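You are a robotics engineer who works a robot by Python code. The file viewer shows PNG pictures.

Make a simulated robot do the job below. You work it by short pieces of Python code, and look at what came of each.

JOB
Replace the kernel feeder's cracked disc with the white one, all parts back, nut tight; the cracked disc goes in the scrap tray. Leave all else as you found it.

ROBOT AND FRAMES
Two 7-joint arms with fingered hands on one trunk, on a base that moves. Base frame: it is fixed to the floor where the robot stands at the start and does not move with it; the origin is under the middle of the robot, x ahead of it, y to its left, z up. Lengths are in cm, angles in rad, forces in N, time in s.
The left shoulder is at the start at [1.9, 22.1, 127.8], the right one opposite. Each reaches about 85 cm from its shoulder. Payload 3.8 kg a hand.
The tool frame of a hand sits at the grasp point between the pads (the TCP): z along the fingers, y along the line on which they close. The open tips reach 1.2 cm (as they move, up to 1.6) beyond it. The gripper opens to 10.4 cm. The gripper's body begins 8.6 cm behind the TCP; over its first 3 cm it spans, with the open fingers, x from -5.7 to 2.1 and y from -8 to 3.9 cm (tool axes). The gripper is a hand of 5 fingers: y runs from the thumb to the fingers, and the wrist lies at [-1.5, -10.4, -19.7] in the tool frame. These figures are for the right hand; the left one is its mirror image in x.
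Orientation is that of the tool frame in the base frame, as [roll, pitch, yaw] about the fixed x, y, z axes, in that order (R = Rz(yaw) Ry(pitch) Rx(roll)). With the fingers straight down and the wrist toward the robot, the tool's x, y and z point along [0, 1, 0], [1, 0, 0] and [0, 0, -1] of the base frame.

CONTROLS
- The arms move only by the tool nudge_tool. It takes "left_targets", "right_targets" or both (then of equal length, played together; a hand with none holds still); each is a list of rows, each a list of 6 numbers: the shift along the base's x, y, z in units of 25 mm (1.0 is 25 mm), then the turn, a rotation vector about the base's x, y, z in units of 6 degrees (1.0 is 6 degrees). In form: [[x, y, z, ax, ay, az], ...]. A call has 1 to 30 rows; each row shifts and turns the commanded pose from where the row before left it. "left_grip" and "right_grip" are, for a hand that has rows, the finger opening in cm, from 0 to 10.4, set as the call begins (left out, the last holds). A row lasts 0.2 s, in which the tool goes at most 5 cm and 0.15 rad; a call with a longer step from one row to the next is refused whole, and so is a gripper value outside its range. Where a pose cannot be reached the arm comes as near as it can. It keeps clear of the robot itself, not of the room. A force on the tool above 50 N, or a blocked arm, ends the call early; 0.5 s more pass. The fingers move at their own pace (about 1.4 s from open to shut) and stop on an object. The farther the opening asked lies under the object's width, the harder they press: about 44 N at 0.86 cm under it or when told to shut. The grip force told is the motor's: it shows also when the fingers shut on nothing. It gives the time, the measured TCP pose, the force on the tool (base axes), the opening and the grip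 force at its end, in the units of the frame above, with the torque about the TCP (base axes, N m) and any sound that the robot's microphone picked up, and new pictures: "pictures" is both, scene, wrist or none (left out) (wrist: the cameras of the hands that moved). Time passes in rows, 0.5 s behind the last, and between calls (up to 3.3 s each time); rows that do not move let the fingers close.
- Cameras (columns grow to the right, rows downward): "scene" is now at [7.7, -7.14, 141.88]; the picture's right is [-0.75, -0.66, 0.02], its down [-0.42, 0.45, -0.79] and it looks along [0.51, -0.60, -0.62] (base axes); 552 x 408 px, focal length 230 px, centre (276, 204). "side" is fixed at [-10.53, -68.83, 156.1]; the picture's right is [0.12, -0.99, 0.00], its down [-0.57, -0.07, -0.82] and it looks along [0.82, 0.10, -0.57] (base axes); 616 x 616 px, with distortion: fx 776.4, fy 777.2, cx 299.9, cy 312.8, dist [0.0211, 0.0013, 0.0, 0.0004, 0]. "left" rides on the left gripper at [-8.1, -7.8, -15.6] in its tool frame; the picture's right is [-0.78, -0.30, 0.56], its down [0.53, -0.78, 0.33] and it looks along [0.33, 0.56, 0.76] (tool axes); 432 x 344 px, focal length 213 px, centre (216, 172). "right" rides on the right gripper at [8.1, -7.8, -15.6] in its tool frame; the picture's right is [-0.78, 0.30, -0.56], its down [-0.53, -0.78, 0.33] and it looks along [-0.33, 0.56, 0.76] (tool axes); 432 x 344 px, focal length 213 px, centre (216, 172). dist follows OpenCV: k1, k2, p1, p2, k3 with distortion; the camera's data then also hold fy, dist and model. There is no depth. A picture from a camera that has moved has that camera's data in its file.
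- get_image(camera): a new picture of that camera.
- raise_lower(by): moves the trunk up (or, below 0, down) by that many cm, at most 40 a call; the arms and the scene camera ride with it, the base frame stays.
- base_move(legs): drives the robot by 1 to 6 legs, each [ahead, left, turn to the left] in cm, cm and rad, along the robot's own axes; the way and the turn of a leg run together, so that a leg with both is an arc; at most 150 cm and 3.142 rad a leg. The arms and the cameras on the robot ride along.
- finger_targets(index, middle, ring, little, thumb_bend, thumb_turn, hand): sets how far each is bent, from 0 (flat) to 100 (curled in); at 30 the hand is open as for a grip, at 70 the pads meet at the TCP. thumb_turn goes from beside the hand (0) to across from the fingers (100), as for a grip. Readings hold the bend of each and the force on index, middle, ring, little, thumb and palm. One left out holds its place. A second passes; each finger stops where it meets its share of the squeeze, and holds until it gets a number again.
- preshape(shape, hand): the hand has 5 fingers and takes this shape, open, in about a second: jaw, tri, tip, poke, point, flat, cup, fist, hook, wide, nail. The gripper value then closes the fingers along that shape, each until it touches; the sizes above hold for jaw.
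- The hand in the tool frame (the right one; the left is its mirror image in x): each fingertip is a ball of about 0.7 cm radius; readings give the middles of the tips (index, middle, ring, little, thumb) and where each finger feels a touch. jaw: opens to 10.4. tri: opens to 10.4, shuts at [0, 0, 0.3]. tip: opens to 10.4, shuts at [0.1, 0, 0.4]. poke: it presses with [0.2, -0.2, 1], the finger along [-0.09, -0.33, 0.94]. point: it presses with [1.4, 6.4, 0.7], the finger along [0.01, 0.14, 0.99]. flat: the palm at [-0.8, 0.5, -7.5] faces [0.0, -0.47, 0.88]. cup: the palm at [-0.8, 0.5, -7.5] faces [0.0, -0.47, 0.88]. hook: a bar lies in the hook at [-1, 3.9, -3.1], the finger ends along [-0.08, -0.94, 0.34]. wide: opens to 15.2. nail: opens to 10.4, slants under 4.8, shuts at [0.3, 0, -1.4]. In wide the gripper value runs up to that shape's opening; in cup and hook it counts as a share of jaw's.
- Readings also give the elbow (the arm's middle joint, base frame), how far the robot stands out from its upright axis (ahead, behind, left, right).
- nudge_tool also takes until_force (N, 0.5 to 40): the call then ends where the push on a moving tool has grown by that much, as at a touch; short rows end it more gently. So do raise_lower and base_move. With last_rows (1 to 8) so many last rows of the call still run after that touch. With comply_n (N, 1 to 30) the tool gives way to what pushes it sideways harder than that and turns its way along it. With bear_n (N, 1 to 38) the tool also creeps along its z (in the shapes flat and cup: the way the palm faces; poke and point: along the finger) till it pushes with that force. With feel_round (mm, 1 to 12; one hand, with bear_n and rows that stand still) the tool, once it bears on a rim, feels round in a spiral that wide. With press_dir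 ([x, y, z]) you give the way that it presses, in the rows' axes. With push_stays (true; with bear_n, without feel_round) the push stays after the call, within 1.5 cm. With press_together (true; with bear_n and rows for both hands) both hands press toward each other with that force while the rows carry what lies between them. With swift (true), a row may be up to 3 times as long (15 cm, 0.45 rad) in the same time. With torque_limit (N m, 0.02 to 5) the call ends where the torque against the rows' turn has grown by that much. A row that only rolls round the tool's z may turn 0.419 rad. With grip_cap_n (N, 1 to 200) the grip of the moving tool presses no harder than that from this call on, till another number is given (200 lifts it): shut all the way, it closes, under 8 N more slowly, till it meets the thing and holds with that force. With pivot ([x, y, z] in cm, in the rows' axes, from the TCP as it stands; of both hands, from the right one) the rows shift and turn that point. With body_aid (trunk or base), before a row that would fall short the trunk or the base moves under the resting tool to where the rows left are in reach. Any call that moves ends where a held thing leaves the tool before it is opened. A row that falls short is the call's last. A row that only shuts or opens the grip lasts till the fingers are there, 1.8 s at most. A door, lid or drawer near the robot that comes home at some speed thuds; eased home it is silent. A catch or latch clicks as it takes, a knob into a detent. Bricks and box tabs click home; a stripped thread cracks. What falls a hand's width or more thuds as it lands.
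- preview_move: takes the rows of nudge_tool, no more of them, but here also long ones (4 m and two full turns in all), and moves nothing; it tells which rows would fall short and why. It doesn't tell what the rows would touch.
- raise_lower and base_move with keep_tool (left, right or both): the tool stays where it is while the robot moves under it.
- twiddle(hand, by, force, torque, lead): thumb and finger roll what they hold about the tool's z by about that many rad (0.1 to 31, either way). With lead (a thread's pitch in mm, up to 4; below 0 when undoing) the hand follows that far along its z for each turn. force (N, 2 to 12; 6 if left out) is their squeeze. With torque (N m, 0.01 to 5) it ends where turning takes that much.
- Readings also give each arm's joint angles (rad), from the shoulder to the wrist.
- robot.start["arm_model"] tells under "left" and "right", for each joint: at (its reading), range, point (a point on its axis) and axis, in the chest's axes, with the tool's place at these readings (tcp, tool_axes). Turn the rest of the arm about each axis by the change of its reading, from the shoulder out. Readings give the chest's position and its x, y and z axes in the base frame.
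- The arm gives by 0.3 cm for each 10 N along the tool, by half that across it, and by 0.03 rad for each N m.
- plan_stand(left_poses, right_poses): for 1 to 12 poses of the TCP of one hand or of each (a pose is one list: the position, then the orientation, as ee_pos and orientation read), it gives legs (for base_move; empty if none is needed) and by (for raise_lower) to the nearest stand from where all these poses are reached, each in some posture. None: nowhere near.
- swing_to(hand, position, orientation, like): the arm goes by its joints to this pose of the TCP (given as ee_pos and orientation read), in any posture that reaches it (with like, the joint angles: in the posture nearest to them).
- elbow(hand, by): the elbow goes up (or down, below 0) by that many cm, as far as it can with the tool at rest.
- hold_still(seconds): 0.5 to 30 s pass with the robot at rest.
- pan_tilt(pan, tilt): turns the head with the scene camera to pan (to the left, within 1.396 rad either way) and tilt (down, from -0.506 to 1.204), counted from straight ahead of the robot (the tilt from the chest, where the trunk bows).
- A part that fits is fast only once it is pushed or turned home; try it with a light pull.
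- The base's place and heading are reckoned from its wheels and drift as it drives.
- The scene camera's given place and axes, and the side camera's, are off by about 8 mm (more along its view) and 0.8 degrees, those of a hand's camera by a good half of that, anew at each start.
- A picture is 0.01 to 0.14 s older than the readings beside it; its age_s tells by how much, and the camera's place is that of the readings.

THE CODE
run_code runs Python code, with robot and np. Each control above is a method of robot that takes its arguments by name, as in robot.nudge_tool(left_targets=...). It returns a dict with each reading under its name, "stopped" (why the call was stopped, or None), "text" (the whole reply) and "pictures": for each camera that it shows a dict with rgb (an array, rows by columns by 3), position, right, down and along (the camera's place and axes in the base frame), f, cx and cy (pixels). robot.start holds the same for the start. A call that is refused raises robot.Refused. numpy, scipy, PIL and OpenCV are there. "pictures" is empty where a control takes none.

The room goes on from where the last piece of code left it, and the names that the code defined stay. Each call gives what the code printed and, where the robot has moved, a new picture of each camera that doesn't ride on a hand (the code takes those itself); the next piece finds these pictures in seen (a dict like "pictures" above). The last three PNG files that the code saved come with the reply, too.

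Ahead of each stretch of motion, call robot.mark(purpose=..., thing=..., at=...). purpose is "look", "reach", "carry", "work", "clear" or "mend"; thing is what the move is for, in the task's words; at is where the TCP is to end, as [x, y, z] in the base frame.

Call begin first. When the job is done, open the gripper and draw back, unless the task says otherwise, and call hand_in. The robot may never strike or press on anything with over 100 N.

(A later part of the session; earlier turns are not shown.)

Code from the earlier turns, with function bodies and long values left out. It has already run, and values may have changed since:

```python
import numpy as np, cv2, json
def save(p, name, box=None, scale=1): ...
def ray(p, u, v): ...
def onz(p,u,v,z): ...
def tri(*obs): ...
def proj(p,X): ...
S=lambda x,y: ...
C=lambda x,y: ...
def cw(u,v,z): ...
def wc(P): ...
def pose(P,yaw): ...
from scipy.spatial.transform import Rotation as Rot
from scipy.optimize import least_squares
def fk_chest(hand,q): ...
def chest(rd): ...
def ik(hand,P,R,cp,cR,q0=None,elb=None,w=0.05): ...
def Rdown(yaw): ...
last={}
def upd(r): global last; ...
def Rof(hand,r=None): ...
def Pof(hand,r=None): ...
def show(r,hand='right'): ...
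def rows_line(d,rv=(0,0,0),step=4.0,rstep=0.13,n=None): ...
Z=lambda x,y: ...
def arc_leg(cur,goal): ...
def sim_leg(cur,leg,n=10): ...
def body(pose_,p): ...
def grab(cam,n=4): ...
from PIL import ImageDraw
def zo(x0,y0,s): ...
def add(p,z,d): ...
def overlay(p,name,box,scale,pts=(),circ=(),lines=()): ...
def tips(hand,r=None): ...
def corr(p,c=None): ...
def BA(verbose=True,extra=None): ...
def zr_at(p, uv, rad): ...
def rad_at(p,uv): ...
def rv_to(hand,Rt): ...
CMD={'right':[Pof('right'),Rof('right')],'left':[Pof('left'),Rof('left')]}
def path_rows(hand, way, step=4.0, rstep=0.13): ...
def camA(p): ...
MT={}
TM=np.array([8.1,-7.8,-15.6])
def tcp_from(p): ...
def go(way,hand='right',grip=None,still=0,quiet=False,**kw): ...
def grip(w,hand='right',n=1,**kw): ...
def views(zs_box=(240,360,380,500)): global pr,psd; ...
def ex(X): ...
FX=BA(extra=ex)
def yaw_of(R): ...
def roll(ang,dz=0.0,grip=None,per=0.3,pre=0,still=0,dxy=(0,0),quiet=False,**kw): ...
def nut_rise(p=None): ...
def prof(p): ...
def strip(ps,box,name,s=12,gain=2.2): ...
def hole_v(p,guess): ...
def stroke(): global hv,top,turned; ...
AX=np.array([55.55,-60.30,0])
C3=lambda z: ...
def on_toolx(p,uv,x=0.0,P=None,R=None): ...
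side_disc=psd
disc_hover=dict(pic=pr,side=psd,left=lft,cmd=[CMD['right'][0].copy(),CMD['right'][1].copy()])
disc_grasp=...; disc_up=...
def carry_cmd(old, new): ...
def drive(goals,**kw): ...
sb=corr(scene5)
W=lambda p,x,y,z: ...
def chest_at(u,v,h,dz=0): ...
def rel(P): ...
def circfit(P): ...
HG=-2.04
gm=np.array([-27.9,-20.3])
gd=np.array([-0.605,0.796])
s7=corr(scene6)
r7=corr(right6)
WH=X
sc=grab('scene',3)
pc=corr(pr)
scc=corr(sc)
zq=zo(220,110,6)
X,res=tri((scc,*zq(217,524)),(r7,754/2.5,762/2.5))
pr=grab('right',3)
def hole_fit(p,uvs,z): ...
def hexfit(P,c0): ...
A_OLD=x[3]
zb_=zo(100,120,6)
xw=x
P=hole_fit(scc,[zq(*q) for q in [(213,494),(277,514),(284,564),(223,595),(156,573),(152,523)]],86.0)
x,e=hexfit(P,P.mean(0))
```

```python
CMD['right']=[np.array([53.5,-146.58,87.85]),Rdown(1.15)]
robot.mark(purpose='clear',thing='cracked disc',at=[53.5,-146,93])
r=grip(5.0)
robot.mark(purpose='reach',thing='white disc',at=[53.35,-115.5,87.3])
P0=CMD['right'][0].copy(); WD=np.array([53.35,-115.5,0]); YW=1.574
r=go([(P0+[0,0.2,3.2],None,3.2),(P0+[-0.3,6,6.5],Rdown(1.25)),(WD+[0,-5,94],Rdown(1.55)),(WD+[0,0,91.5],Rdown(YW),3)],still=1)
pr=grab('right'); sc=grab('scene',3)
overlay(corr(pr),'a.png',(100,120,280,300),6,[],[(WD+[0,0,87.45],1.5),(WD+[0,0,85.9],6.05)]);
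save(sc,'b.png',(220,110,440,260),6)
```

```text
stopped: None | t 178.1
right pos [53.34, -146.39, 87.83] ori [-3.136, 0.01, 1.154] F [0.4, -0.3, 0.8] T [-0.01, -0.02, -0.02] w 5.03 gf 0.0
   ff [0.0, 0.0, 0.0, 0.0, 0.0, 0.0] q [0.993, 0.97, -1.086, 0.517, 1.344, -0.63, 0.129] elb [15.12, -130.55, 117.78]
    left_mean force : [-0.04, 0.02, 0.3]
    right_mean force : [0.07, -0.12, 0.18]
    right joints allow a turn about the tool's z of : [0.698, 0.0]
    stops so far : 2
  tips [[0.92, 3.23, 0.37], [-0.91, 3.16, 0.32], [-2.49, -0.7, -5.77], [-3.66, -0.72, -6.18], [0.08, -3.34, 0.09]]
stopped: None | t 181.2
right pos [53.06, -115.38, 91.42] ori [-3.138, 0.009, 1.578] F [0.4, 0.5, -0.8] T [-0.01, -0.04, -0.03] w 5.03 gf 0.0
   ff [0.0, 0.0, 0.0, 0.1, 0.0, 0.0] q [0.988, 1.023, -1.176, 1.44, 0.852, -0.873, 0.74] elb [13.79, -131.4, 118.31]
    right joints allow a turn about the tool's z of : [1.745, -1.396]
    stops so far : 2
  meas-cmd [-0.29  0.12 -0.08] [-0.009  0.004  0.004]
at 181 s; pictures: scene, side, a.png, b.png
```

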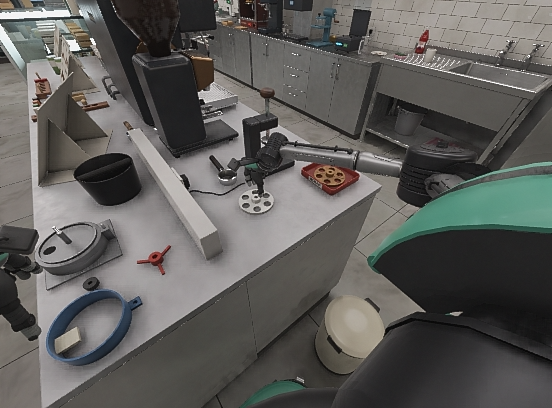

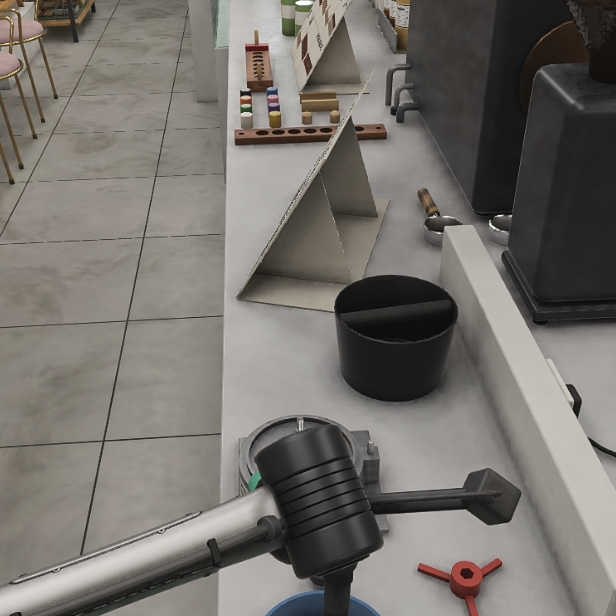

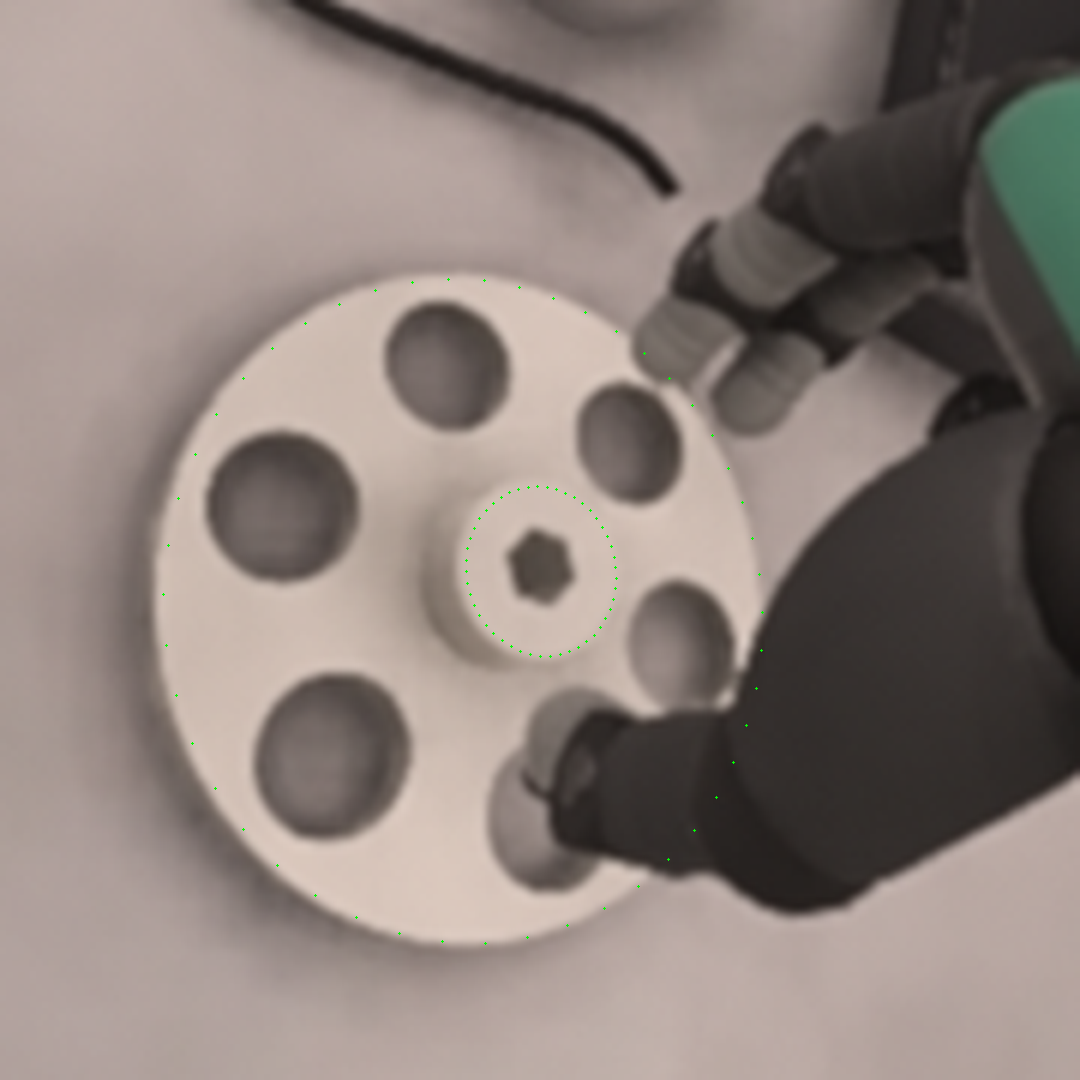

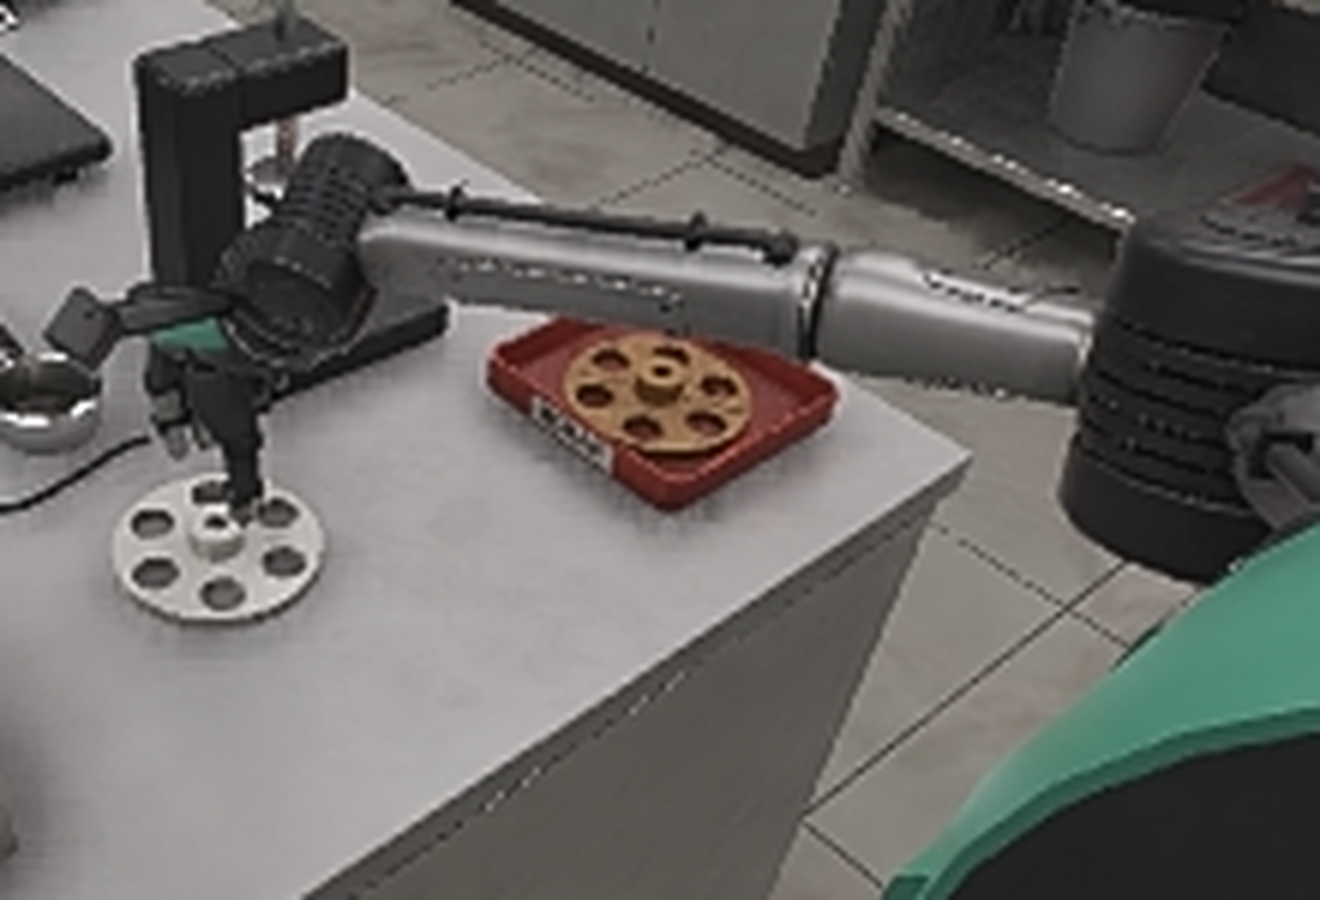

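```python
from scipy.ndimage import map_coordinates, gaussian_filter
def toolcam(p):
    # the corrected hand camera in the tool frame
    q=dict(p); q['position']=TM*np.array([1 if p['cam']=='right' else -1,1,1]); q['right'],q['down'],q['along']=MT[p['cam']][1].T
    return corr(q)
def circle(c,r,a0=0,a1=360,n=36):
    a=np.radians(np.linspace(a0,a1,n,endpoint=False)); P=np.array(c,float)+r*np.stack([np.cos(a),np.sin(a),0*a],1)
    return P,np.stack([-np.sin(a),np.cos(a),0*a],1)
def seg(a,b,n=8):
    a=np.array(a,float); b=np.array(b,float); t=(np.arange(n)+0.5)/n
    return a+np.outer(t,b-a),np.tile((b-a)/np.linalg.norm(b-a),(n,1))
def cat(*L): return np.concatenate([l[0] for l in L]),np.concatenate([l[1] for l in L])
def edges(p,Pw,Tw,win,mask=None,thr=5):
    uv=proj(p,Pw); t=proj(p,Pw+0.05*Tw)-uv; t/=np.linalg.norm(t,axis=1)[:,None]; n=np.stack([-t[:,1],t[:,0]],1)
    s=np.arange(-win-0.75,win+0.76,0.125); img=np.asarray(p['rgb']).astype(float); prof=0
    G=np.zeros((len(uv),len(s)))
    for c in range(3):
        pr_=0
        for k in (-0.7,0,0.7):
            xy=uv[:,None,:]+s[None,:,None]*n[:,None,:]+k*t[:,None,:]-0.5
            pr_=pr_+map_coordinates(img[:,:,c],[xy[...,1],xy[...,0]],order=3,mode='nearest')/3
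        G+=gaussian_filter(pr_,(0,4),order=(0,1))**2
    G=np.sqrt(G/3)*8; G[:,:6]=0; G[:,-6:]=0
    i=G.argmax(1); g=G.max(1); ok=(g>thr)&(i>6)&(i<len(s)-7)
    H,W_=img.shape[:2]; ok&=(uv[:,0]>2)&(uv[:,0]<W_-2)&(uv[:,1]>2)&(uv[:,1]<H-2)
    if mask is not None: ok&=~mask(uv)
    return uv+s[i][:,None]*n,n,ok
def T6(x): return Rot.from_rotvec([x[3],x[4],0]).as_matrix()@Rot.from_rotvec([0,0,x[5]]).as_matrix(),np.array(x[:3])
def fit_model(views_,x0,free=(0,1,2,3,4,5),wins=(3,2,1.5,1.2),prior=None):
    x=np.array(x0,float); free=list(free)
    for w in wins:
        R,t=T6(x); E=[edges(p,M[0]@R.T+t,M[1]@R.T,w,mk) for p,M,mk in views_]
        def f(y):
            xx=x.copy(); xx[free]=y; R,t=T6(xx)
            r=[((proj(p,M[0]@R.T+t)-e)*n).sum(1)[ok] for (p,M,mk),(e,n,ok) in zip(views_,E)]
            if prior is not None: r.append(prior(xx))
            return np.concatenate(r)
        s=least_squares(f,x[free],loss='cauchy',f_scale=0.4); x[free]=s.x
    sd=np.sqrt(np.diag(np.linalg.inv(s.jac.T@s.jac)))*0.4
    return x,np.median(np.abs(s.fun)),len(s.fun),sd
def polymask(*polys):
    from matplotlib.path import Path
    def m(uv):
        out=np.zeros(len(uv),bool)
        for pl in polys: out|=Path(pl).contains_points(uv)
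        return out
    return m
try:
    import matplotlib
except Exception as e:
    def polymask(*polys):
        def m(uv): return np.array([any(cv2.pointPolygonTest(np.float32(pl),(float(u),float(v)),False)>=0 for pl in polys) for u,v in uv])
        return m
# "upright" tool frame: x = tool x, y = -tool y, z = -tool z
FL=np.diag([1,-1,-1.])
def upcam(p):
    q=toolcam(p)
    for k in ('position','right','down','along'): q[k]=FL@q[k]
    return q
HEXR=0.72
def disc_model(hexa=True):
    L=[circle([4.2*np.cos(k*np.pi/3),4.2*np.sin(k*np.pi/3),0],1.3,n=20) for k in range(6)]
    if hexa: L+=[seg([HEXR*np.cos(k*np.pi/3),HEXR*np.sin(k*np.pi/3),1.55],[HEXR*np.cos((k+1)*np.pi/3),HEXR*np.sin((k+1)*np.pi/3),1.55],4) for k in range(6)]
    return cat(*L)
DM=disc_model()
hand_tri=polymask([(200,186),(204,160),(228,125),(432,125),(432,344),(260,300),(225,268),(192,246),(190,218),(222,222),(228,200),(217,192)])
hand_open=polymask([(203,186),(204,160),(228,125),(432,125),(432,344),(260,300),(225,274),(186,262),(184,232),(222,232),(232,200),(217,196)])
def showfit(p,M,x,name,box,scale):
    R,t=T6(x); im=overlay(p,None,box,scale); d=ImageDraw.Draw(im)
    for u,v in (proj(p,M[0]@R.T+t)-np.array(box[:2]))*scale: d.ellipse([u-1.5,v-1.5,u+1.5,v+1.5],fill=(0,255,0))
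    im.save(name)
xo=fit_model([(upcam(disc_grasp['pic']),disc_model(False),hand_tri)],[0,0,-1.4,0,0,A_OLD-0.553],free=(0,1,2,5)); print('old grasp',xo[0].round(3),xo[1:])
xu=fit_model([(upcam(disc_up['pic']),DM,hand_tri)],xo[0]); print('old up',xu[0].round(3),xu[1:])
xw=fit_model([(upcam(pr),DM,hand_open)],[0.1,-0.2,-5.4,0,0,A_OLD-0.553],free=(0,1,2,5)); print('white',xw[0].round(3),xw[1:])
xw2=fit_model([(upcam(pr),DM,hand_open)],xw[0]); print('white',xw2[0].round(3),xw2[1:])
xh=fit_model([(upcam(disc_hover['pic']),disc_model(False),hand_open)],[0.0,0,-7.45,0,0,A_OLD-0.553],free=(0,1,2,5)); print('old hover',xh[0].round(3),xh[1:])
showfit(upcam(pr),DM,xw[0],'a.png',(100,120,280,300),6)
showfit(upcam(disc_up['pic']),DM,xu[0],'b.png',(100,120,280,300),6)
```

```text
old grasp [-0.113 -0.133 -1.306  0.     0.    -0.903] (np.float64(0.18911366805010818), 63, array([0.01533423, 0.01668328, 0.04100079, 0.00272251]))
old up [-0.075 -0.039 -1.204  0.015 -0.019 -0.909] (np.float64(0.2847382179163108), 83, array([0.02205122, 0.02228985, 0.04255955, 0.00866285, 0.01389345,
       0.00487322]))
white [ 0.009 -0.151 -5.508  0.     0.    -0.872] (np.float64(0.08393377864667353), 121, array([0.01291404, 0.01446928, 0.03735752, 0.00185385]))
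white [ 2.100e-02 -1.380e-01 -5.484e+00  2.000e-03 -1.500e-02 -8.710e-01] (np.float64(0.07607395567826815), 121, array([0.01522483, 0.01676248, 0.04127318, 0.00577191, 0.00540055,
       0.00221524]))
old hover [ 6.600e-02 -3.000e-03 -7.585e+00  0.000e+00  0.000e+00 -8.750e-01] (np.float64(0.17623702444355302), 104, array([0.01637148, 0.01605747, 0.04563987, 0.00215654]))
at 181 s; pictures: a.png, b.png
```

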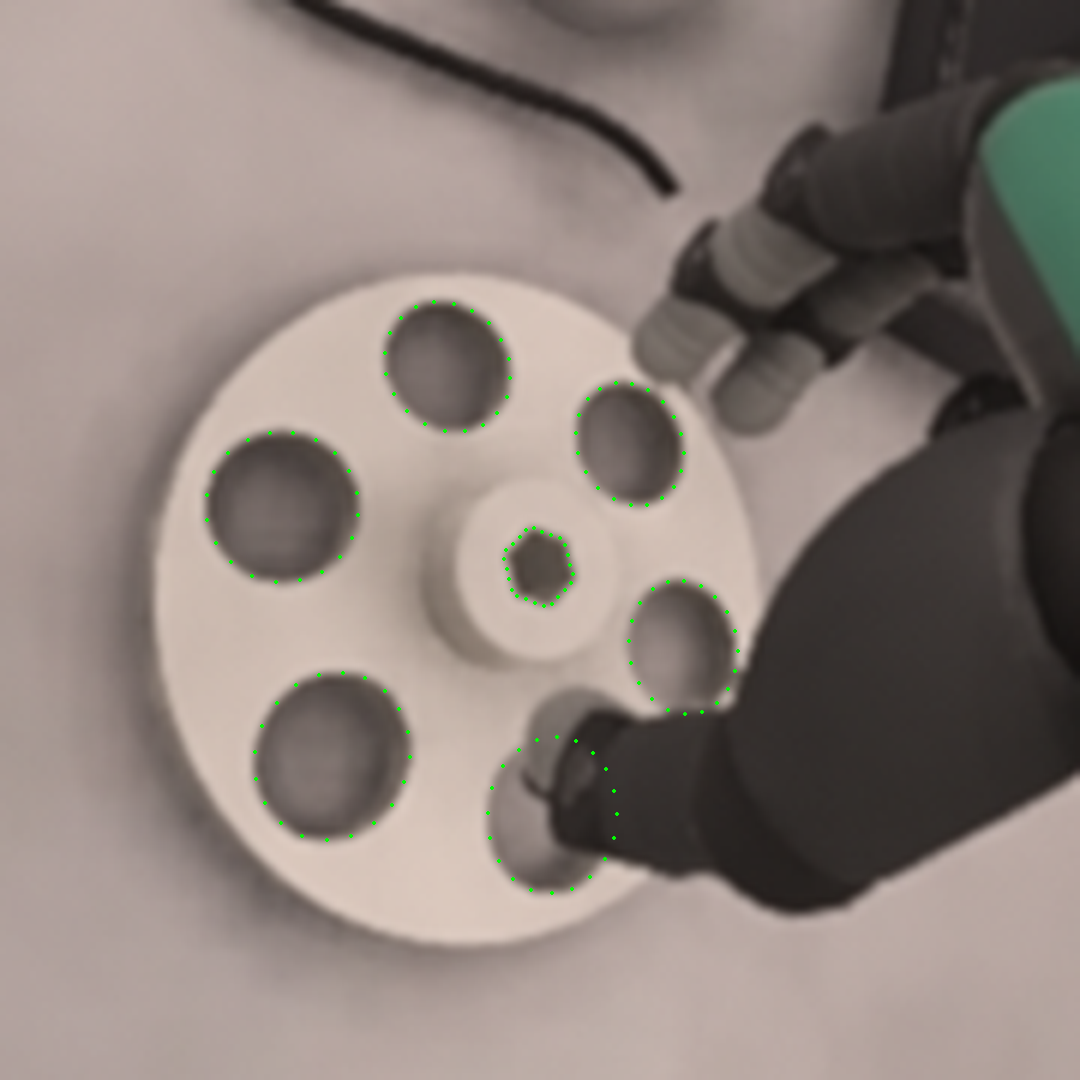

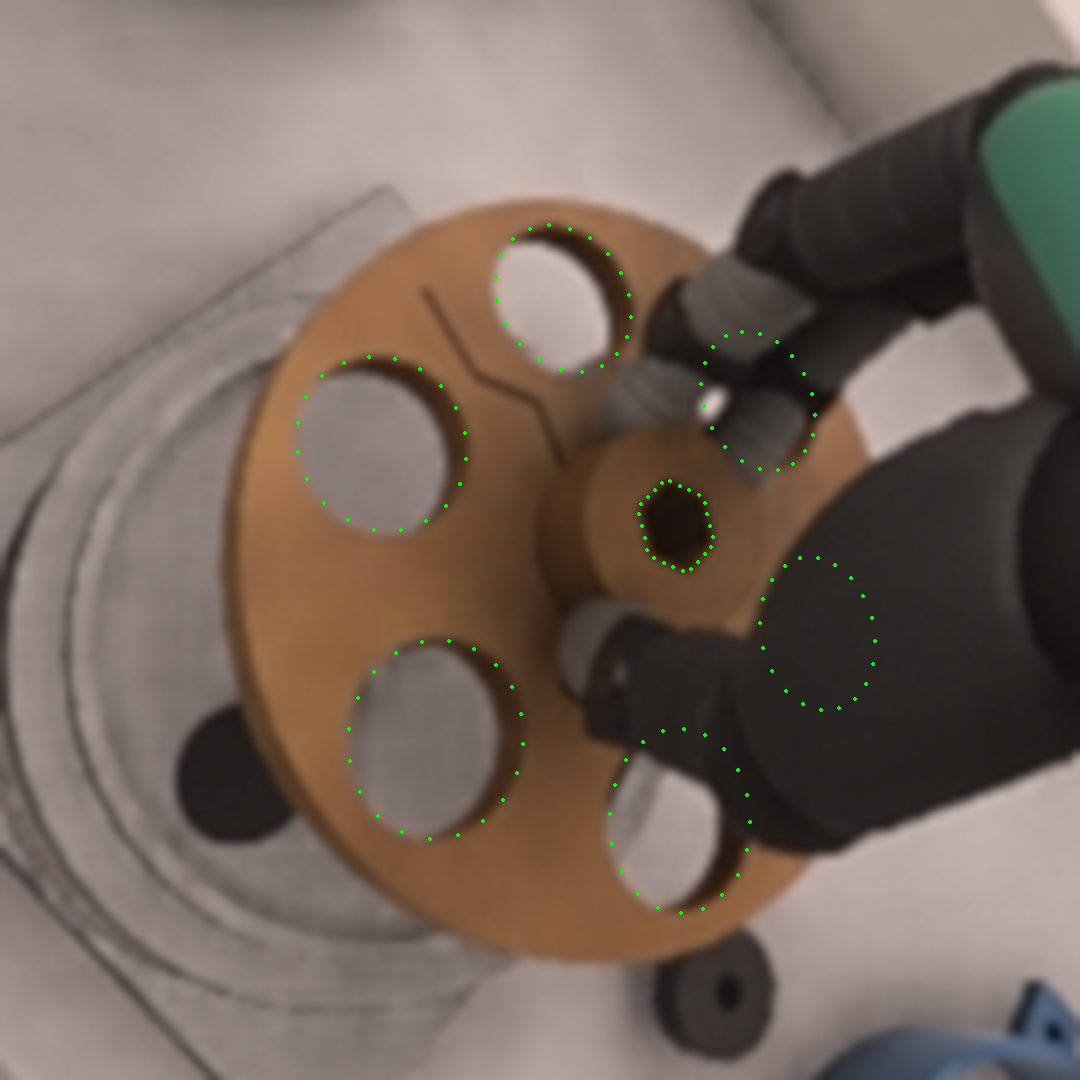

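```python
P0=CMD['right'][0].copy()
r=go([(P0+[0.14,0.02,-4.1],None,1.2)],until_force=5)
if not r['stopped']:
    r=grip(0,n=1,grip_cap_n=25)
    pg=grab('right',3)
    xg=fit_model([(upcam(pg),DM,hand_tri)],[0,-0.05,-1.35,0,0,-0.88]); print('gripped',xg[0].round(3),xg[1:3])
    robot.mark(purpose='carry',thing='white disc',at=[55.55,-60.3,92.45])
    P0=CMD['right'][0].copy()
    r=go([(P0+[0,0,2],None,1.5),(cw(20,58,97),Rdown(1.68)),(cw(17,50,100.6),Rdown(1.85)),(cw(13.6,35,100.6),Rdown(2.1))],still=1)
    pr=grab('right',3)
    xg=fit_model([(upcam(pr),DM,hand_tri)],xg[0]); print('lifted',xg[0].round(3),xg[1:3])
    showfit(upcam(pr),DM,xg[0],'a.png',(100,120,280,300),6)
```

```text
stopped: None | t 183.3
right pos [53.36, -115.31, 87.29] ori [-3.138, 0.009, 1.578] F [-0.4, -0.2, 0.3] T [-0.01, 0.0, -0.04] w 5.03 gf 0.1
   ff [0.0, 0.0, 0.0, 0.0, 0.0, 0.1] q [0.96, 0.969, -1.23, 1.346, 0.817, -0.777, 0.766] elb [14.45, -130.31, 116.94]
    right joints allow a turn about the tool's z of : [1.745, -1.222]
    stops so far : 2
  meas-cmd [-0.13  0.17 -0.11] [-0.009  0.004  0.004]
stopped: None | t 185.3
right pos [53.37, -115.32, 87.28] ori [-3.138, 0.009, 1.578] F [0.7, 0.0, -0.3] T [-0.01, -0.03, 0.04] w 2.17 gf 24.3
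   ff [13.2, 14.1, 0.0, 0.0, 22.6, 0.0] q [0.958, 0.969, -1.23, 1.346, 0.815, -0.777, 0.766] elb [14.45, -130.31, 116.94]
    left_mean force : [0.14, 0.14, -0.04]
    right_mean force : [-0.05, -0.02, 0.23]
    right_touch : [[0.57, 1.5, 0.45], [-0.81, 1.45, 0.42], None, None, [0.05, -1.45, 0.35]]
    right joints allow a turn about the tool's z of : [1.745, -1.222]
    stops so far : 2
  tips [[0.94, 1.72, 0.47], [-0.76, 1.82, 0.43], [-2.48, -0.66, -6.23], [-3.64, -0.72, -6.72], [0.02, -2.01, 0.3]]
gripped [-0.041 -0.    -1.209  0.007 -0.015 -0.932] (np.float64(0.1707941069520037), 90)
stopped: None | t 188.4
right pos [38.75, -88.35, 100.35] ori [-3.138, 0.008, 2.109] F [-0.9, -0.1, -2.0] T [0.0, -0.02, -0.02] w 2.1 gf 24.9
   ff [11.6, 13.0, 0.1, 0.1, 22.5, 0.0] q [1.129, 0.771, -1.248, 1.96, 0.796, -1.22, 0.81] elb [18.65, -125.45, 117.74]
    right_touch : [[0.67, 1.48, 0.37], [-0.67, 1.51, 0.43], None, None, [0.14, -1.46, 0.27]]
    right joints allow a turn about the tool's z of : [2.443, -3.316]
    stops so far : 2
  meas-cmd [ 0.17  0.19 -0.25] [-0.009 -0.001  0.009]
lifted [ 0.031  0.003 -1.186  0.015 -0.022 -0.914] (np.float64(0.19125911891182273), 88)
at 188 s; pictures: scene, side, a.png
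```

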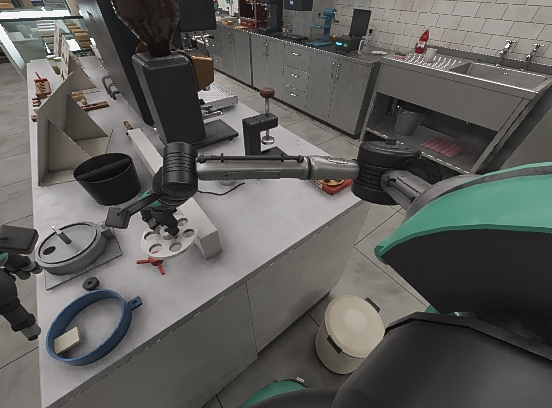

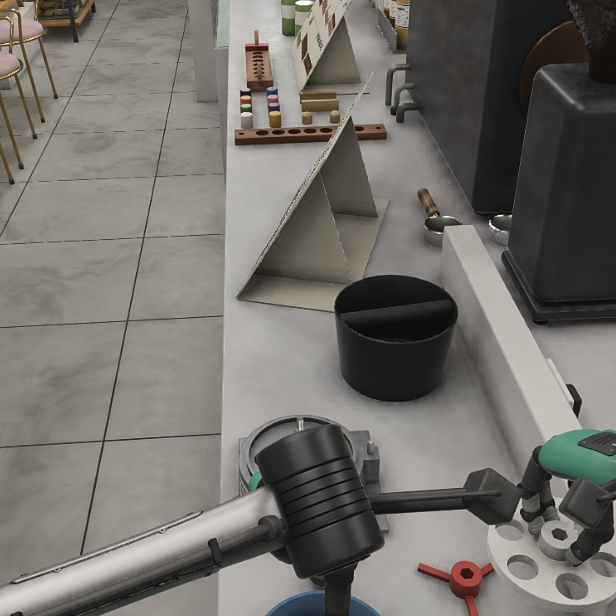

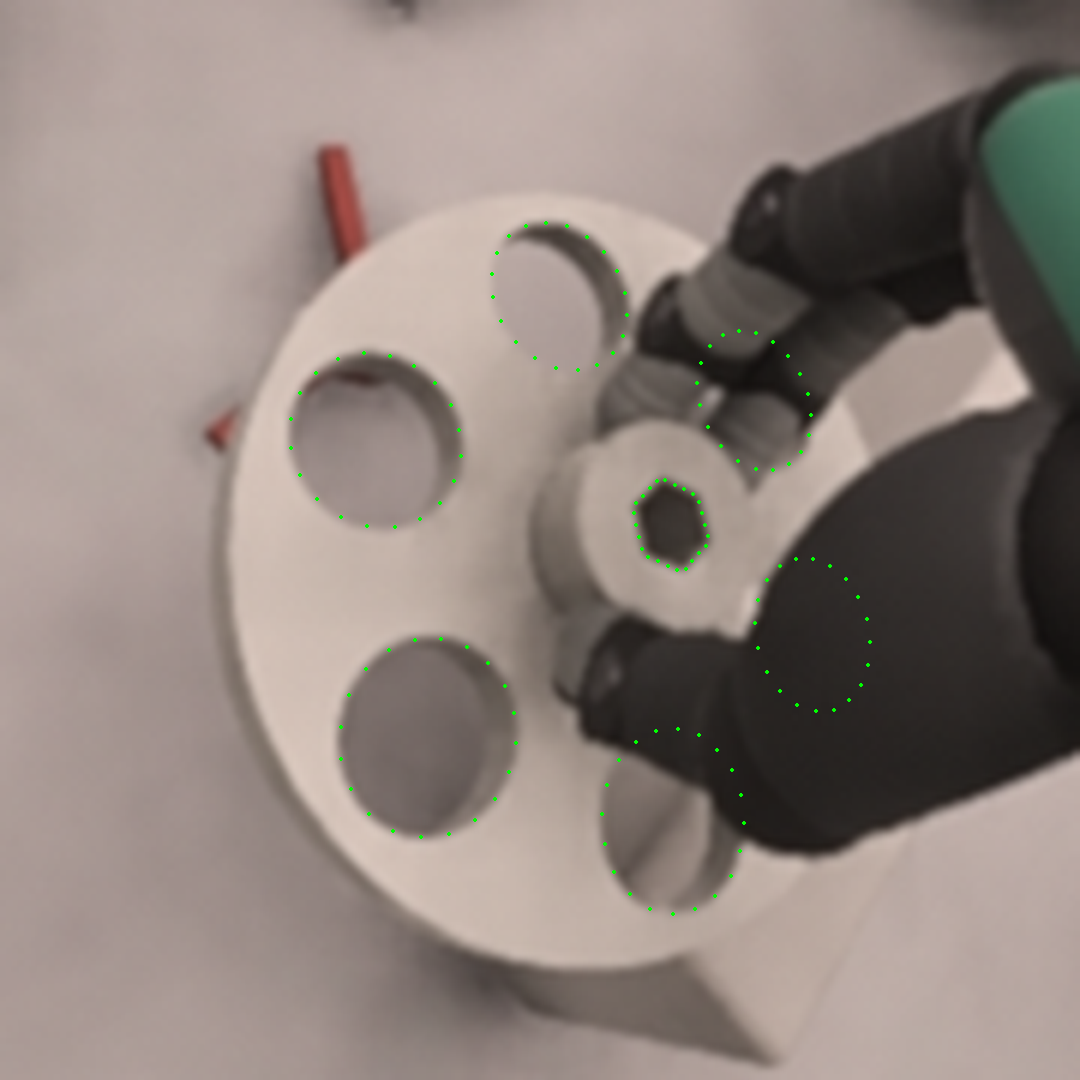

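```python
for nm,a,b in (('pNR',(125,722),(265,93)),('pFR',(309,638),(423,291))):
    print(nm,(onz(s7,a[0]/2.5,a[1]/2.5,86.0)-FX[nm]).round(1),(onz(r7,b[0]/2.5,b[1]/2.5,86.0)-FX[nm]).round(1))
goals=[(-43,25,0.0),(-46,18,-1.45),(b[0],b[1],HG)]
b_=gm+24*gd; goals[2]=(b_[0],b_[1],HG)
r=drive(goals)
sc=grab('scene',2); save(sc,'scene_full.png',None,2.5)
lft=grab('left',2); save(lft,'left.png',None,2.5)
```

```text
pNR [ 0.6 -3.3 -0. ] [ 0.8 -2.4 -0. ]
pFR [-0.2 -3.1 -0. ] [ 0.5 -2.2 -0. ]
legs [[-8.31, 1.64, -0.18], [-8.04, 2.16, -1.45], [-19.53, -3.31, -0.59]]
stopped: None | t 194.8
right pos [-50.9, -104.0, 100.23] ori [-3.134, 0.005, -0.07] F [0.0, 0.6, -1.1] T [0.04, 0.0, 0.0] w 2.11 gf 24.9
   ff [12.9, 13.8, 0.1, 0.0, 23.0, 0.0] q [1.129, 0.773, -1.246, 1.962, 0.796, -1.22, 0.81] elb [-69.85, -66.59, 117.78]
    right_touch : [[0.68, 1.48, 0.46], [-0.7, 1.52, 0.44], None, None, [0.11, -1.55, 0.25]]
    stops so far : 2
base [-23.95, -62.46, -2.0] [-43.3  -1.7   0. ] cmd err [ 0.07 -0.58 -0.37]
at 195 s; pictures: scene, side, scene_full.png, left.png
```

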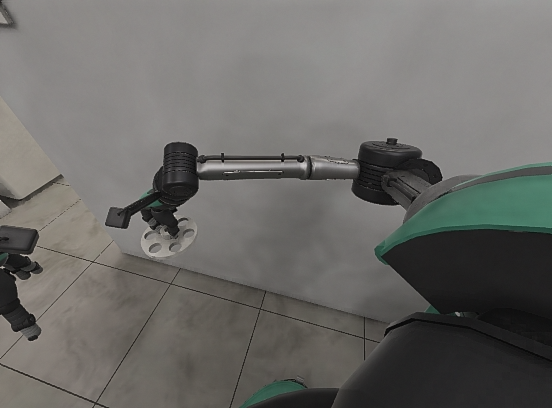

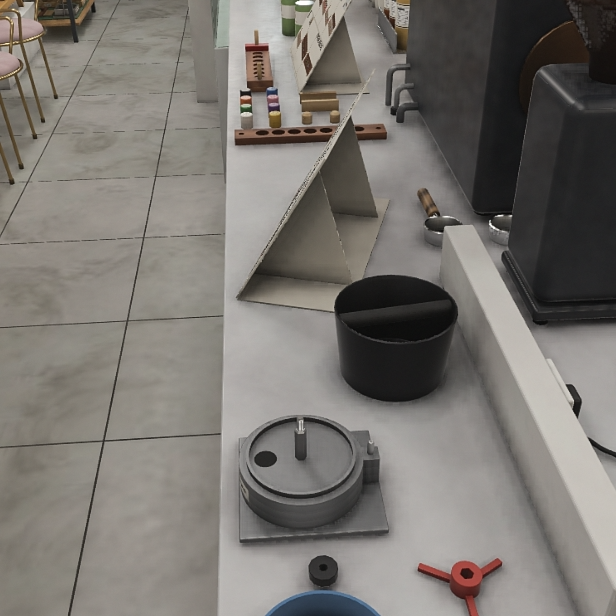

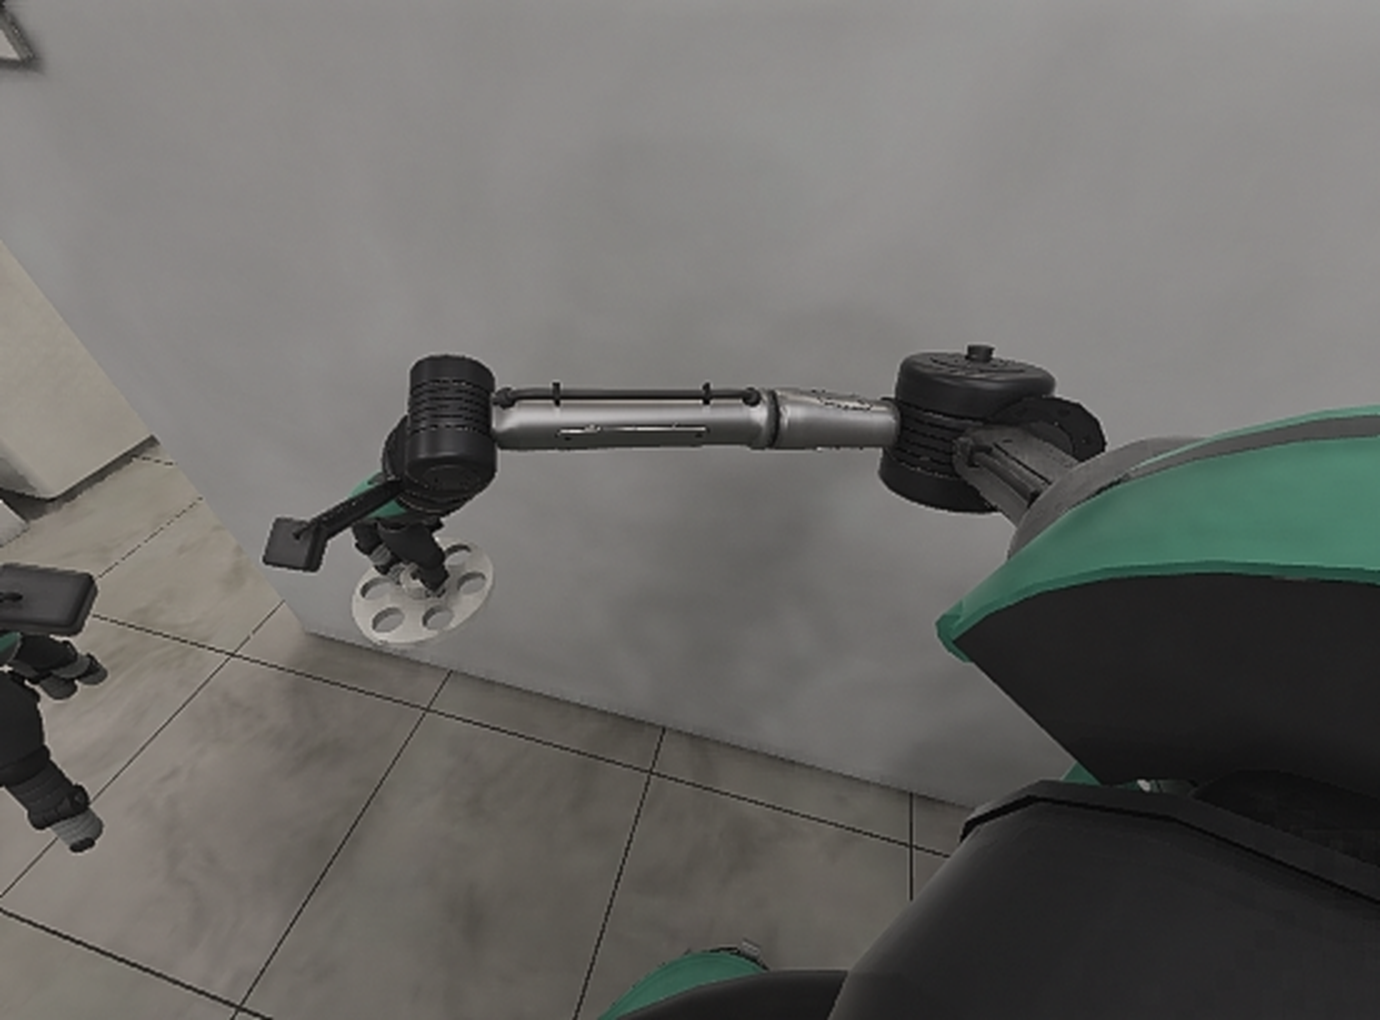

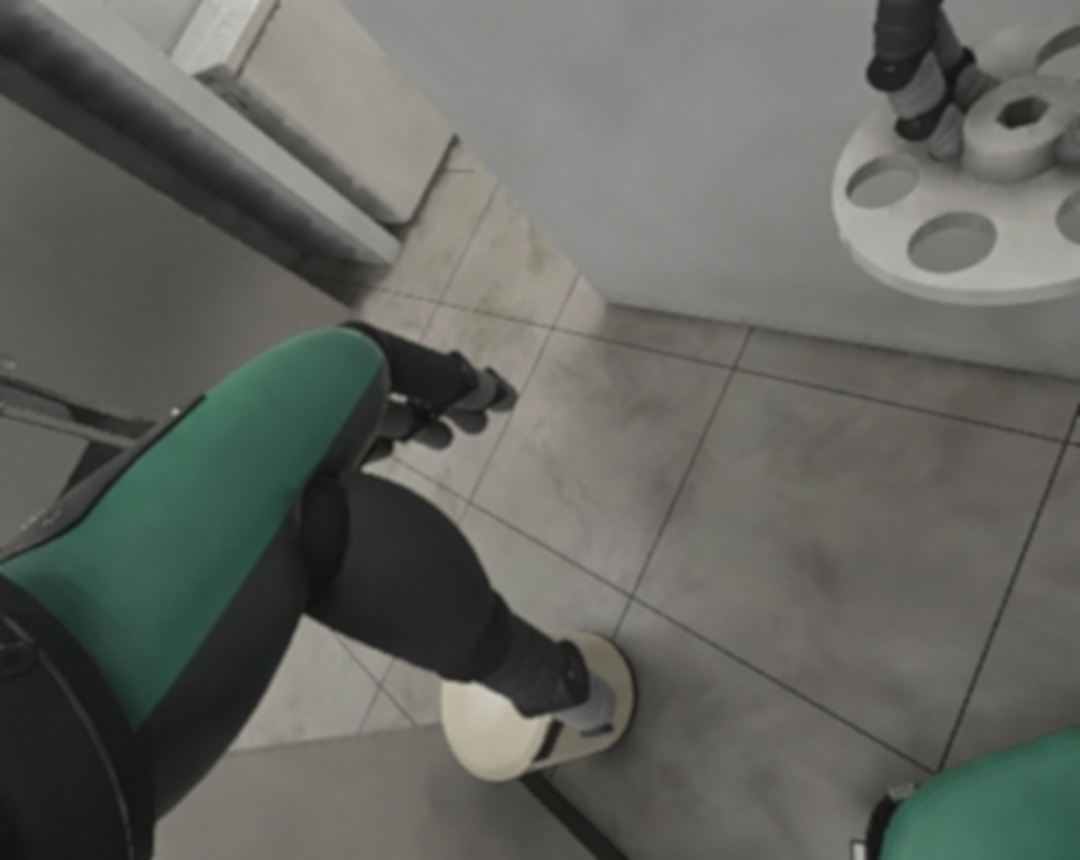

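```python
a=np.array([wc(onz(sb,x/2.5,y/2.5,0))[:2] for x,y in [(836,766),(1101,792),(1027,578),(806,351)]]); print(a.round(1))
s8=corr(sc); l8=corr(lft)
c=np.array([wc(onz(s8,x/2.5,y/2.5,0))[:2] for x,y in [(650,771),(428,710),(912,846),(240,1008),(234,655)]]); print(c.round(1))
c2=np.array([wc(onz(l8,x/2.5,y/2.5,0))[:2] for x,y in [(633,597),(940,772),(735,368),(1062,441)]]); print(c2.round(1))
```

```text
[[ -45.4   21.4]
 [-105.2   22.8]
 [-104.9   83.3]
 [ -41.2  200.7]]
[[-103.5   24.9]
 [-100.1   83.9]
 [-106.4  -35.6]
 [ -40.5   81.2]
 [ -97.1  143. ]]
[[ -40.1   82.6]
 [ -43.8   22.6]
 [-100.4   85.8]
 [-103.2   26.3]]
at 195 s; pictures: none, as the robot has not moved
```

```python
goals=[(-37.5,-5.9,-2.007),(-17.9,-33.6,-2.007),(0,-45,-1.72),(41.6,-39.5,-1.345)]
cur=last['robot x, y, heading']
for g_ in goals:
    p_=cw(g_[0],g_[1],0); nx=(p_[0],p_[1],g_[2])
    for p in sim_leg(cur,arc_leg(cur,nx),3):
        print('c',body(p,(0,0)),'FL',body(p,(24,32)),'FR',body(p,(24,-32)),'RR',body(p,(-39,-32)),'rear',body(p,(-39,0)),'L',body(p,(50,19)))
    cur=nx
r=drive(goals)
r=upd(robot.pan_tilt(pan=-0.15,tilt=0.8))
sc=grab('scene'); lft=grab('left'); pr=grab('right'); psd=grab('side')
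save(pr,'right.png',None,2.5); save(lft,'left.png',(292,30,432,220),6); save(psd,'a.png',(220,350,400,550),6)
```

```text
c [-41.  -3.] FL [-29.  35.] FR [-81.  -2.] RR [-45. -53.] rear [-19. -35.] L [-54.  49.]
c [-39.  -5.] FL [-27.  34.] FR [-79.  -3.] RR [-43. -55.] rear [-17. -36.] L [-53.  47.]
c [-37.  -6.] FL [-25.  32.] FR [-77.  -5.] RR [-41. -56.] rear [-15. -38.] L [-51.  46.]
c [-31. -15.] FL [-19.  23.] FR [-71. -14.] RR [-35. -65.] rear [ -8. -47.] L [-44.  37.]
c [-24. -24.] FL [-12.  14.] FR [-64. -23.] RR [-28. -75.] rear [ -2. -56.] L [-38.  27.]
c [-18. -34.] FL [-6.  4.] FR [-58. -32.] RR [-22. -84.] rear [  5. -65.] L [-31.  18.]
c [-12. -37.] FL [ 4. -0.] FR [-51. -32.] RR [-20. -87.] rear [  8. -71.] L [-20.  16.]
c [ -6. -41.] FL [14. -6.] FR [-45. -32.] RR [-19. -89.] rear [ 10. -76.] L [-9. 13.]
c [  0. -45.] FL [ 23. -12.] FR [-38. -33.] RR [-18. -92.] rear [ 13. -82.] L [2. 8.]
c [ 14. -41.] FL [ 40. -11.] FR [-23. -24.] RR [-10. -86.] rear [ 21. -80.] L [22. 11.]
c [ 28. -40.] FL [ 58. -13.] FR [ -6. -18.] RR [ -1. -81.] rear [ 31. -78.] L [43. 12.]
c [ 42. -39.] FL [ 75. -17.] FR [ 11. -14.] RR [  8. -77.] rear [ 40. -78.] L [63. 10.]
legs [[-6.75, 2.39, -0.01], [-33.93, 0.05, 0.0], [-18.34, 10.82, 0.29], [-0.35, 42.21, 0.38]]
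stopped: None | t 201.7
right pos [57.63, -59.7, 100.39] ori [-3.135, 0.011, 0.567] F [1.0, 0.5, -1.4] T [-0.03, 0.02, 0.0] w 2.11 gf 24.7
   ff [12.8, 14.1, 0.0, 0.0, 23.0, 0.0] q [1.129, 0.773, -1.248, 1.962, 0.796, -1.222, 0.81] elb [19.92, -41.04, 117.38]
    right_touch : [[0.73, 1.46, 0.4], [-0.71, 1.53, 0.39], None, None, [0.15, -1.49, 0.37]]
    stops so far : 2
base [54.79, -10.3, -1.367] [ 43.4 -39.1   0. ] cmd err [ 0.4  -0.39 -0.21]
at 203 s; pictures: scene, side, right.png, left.png, a.png
```

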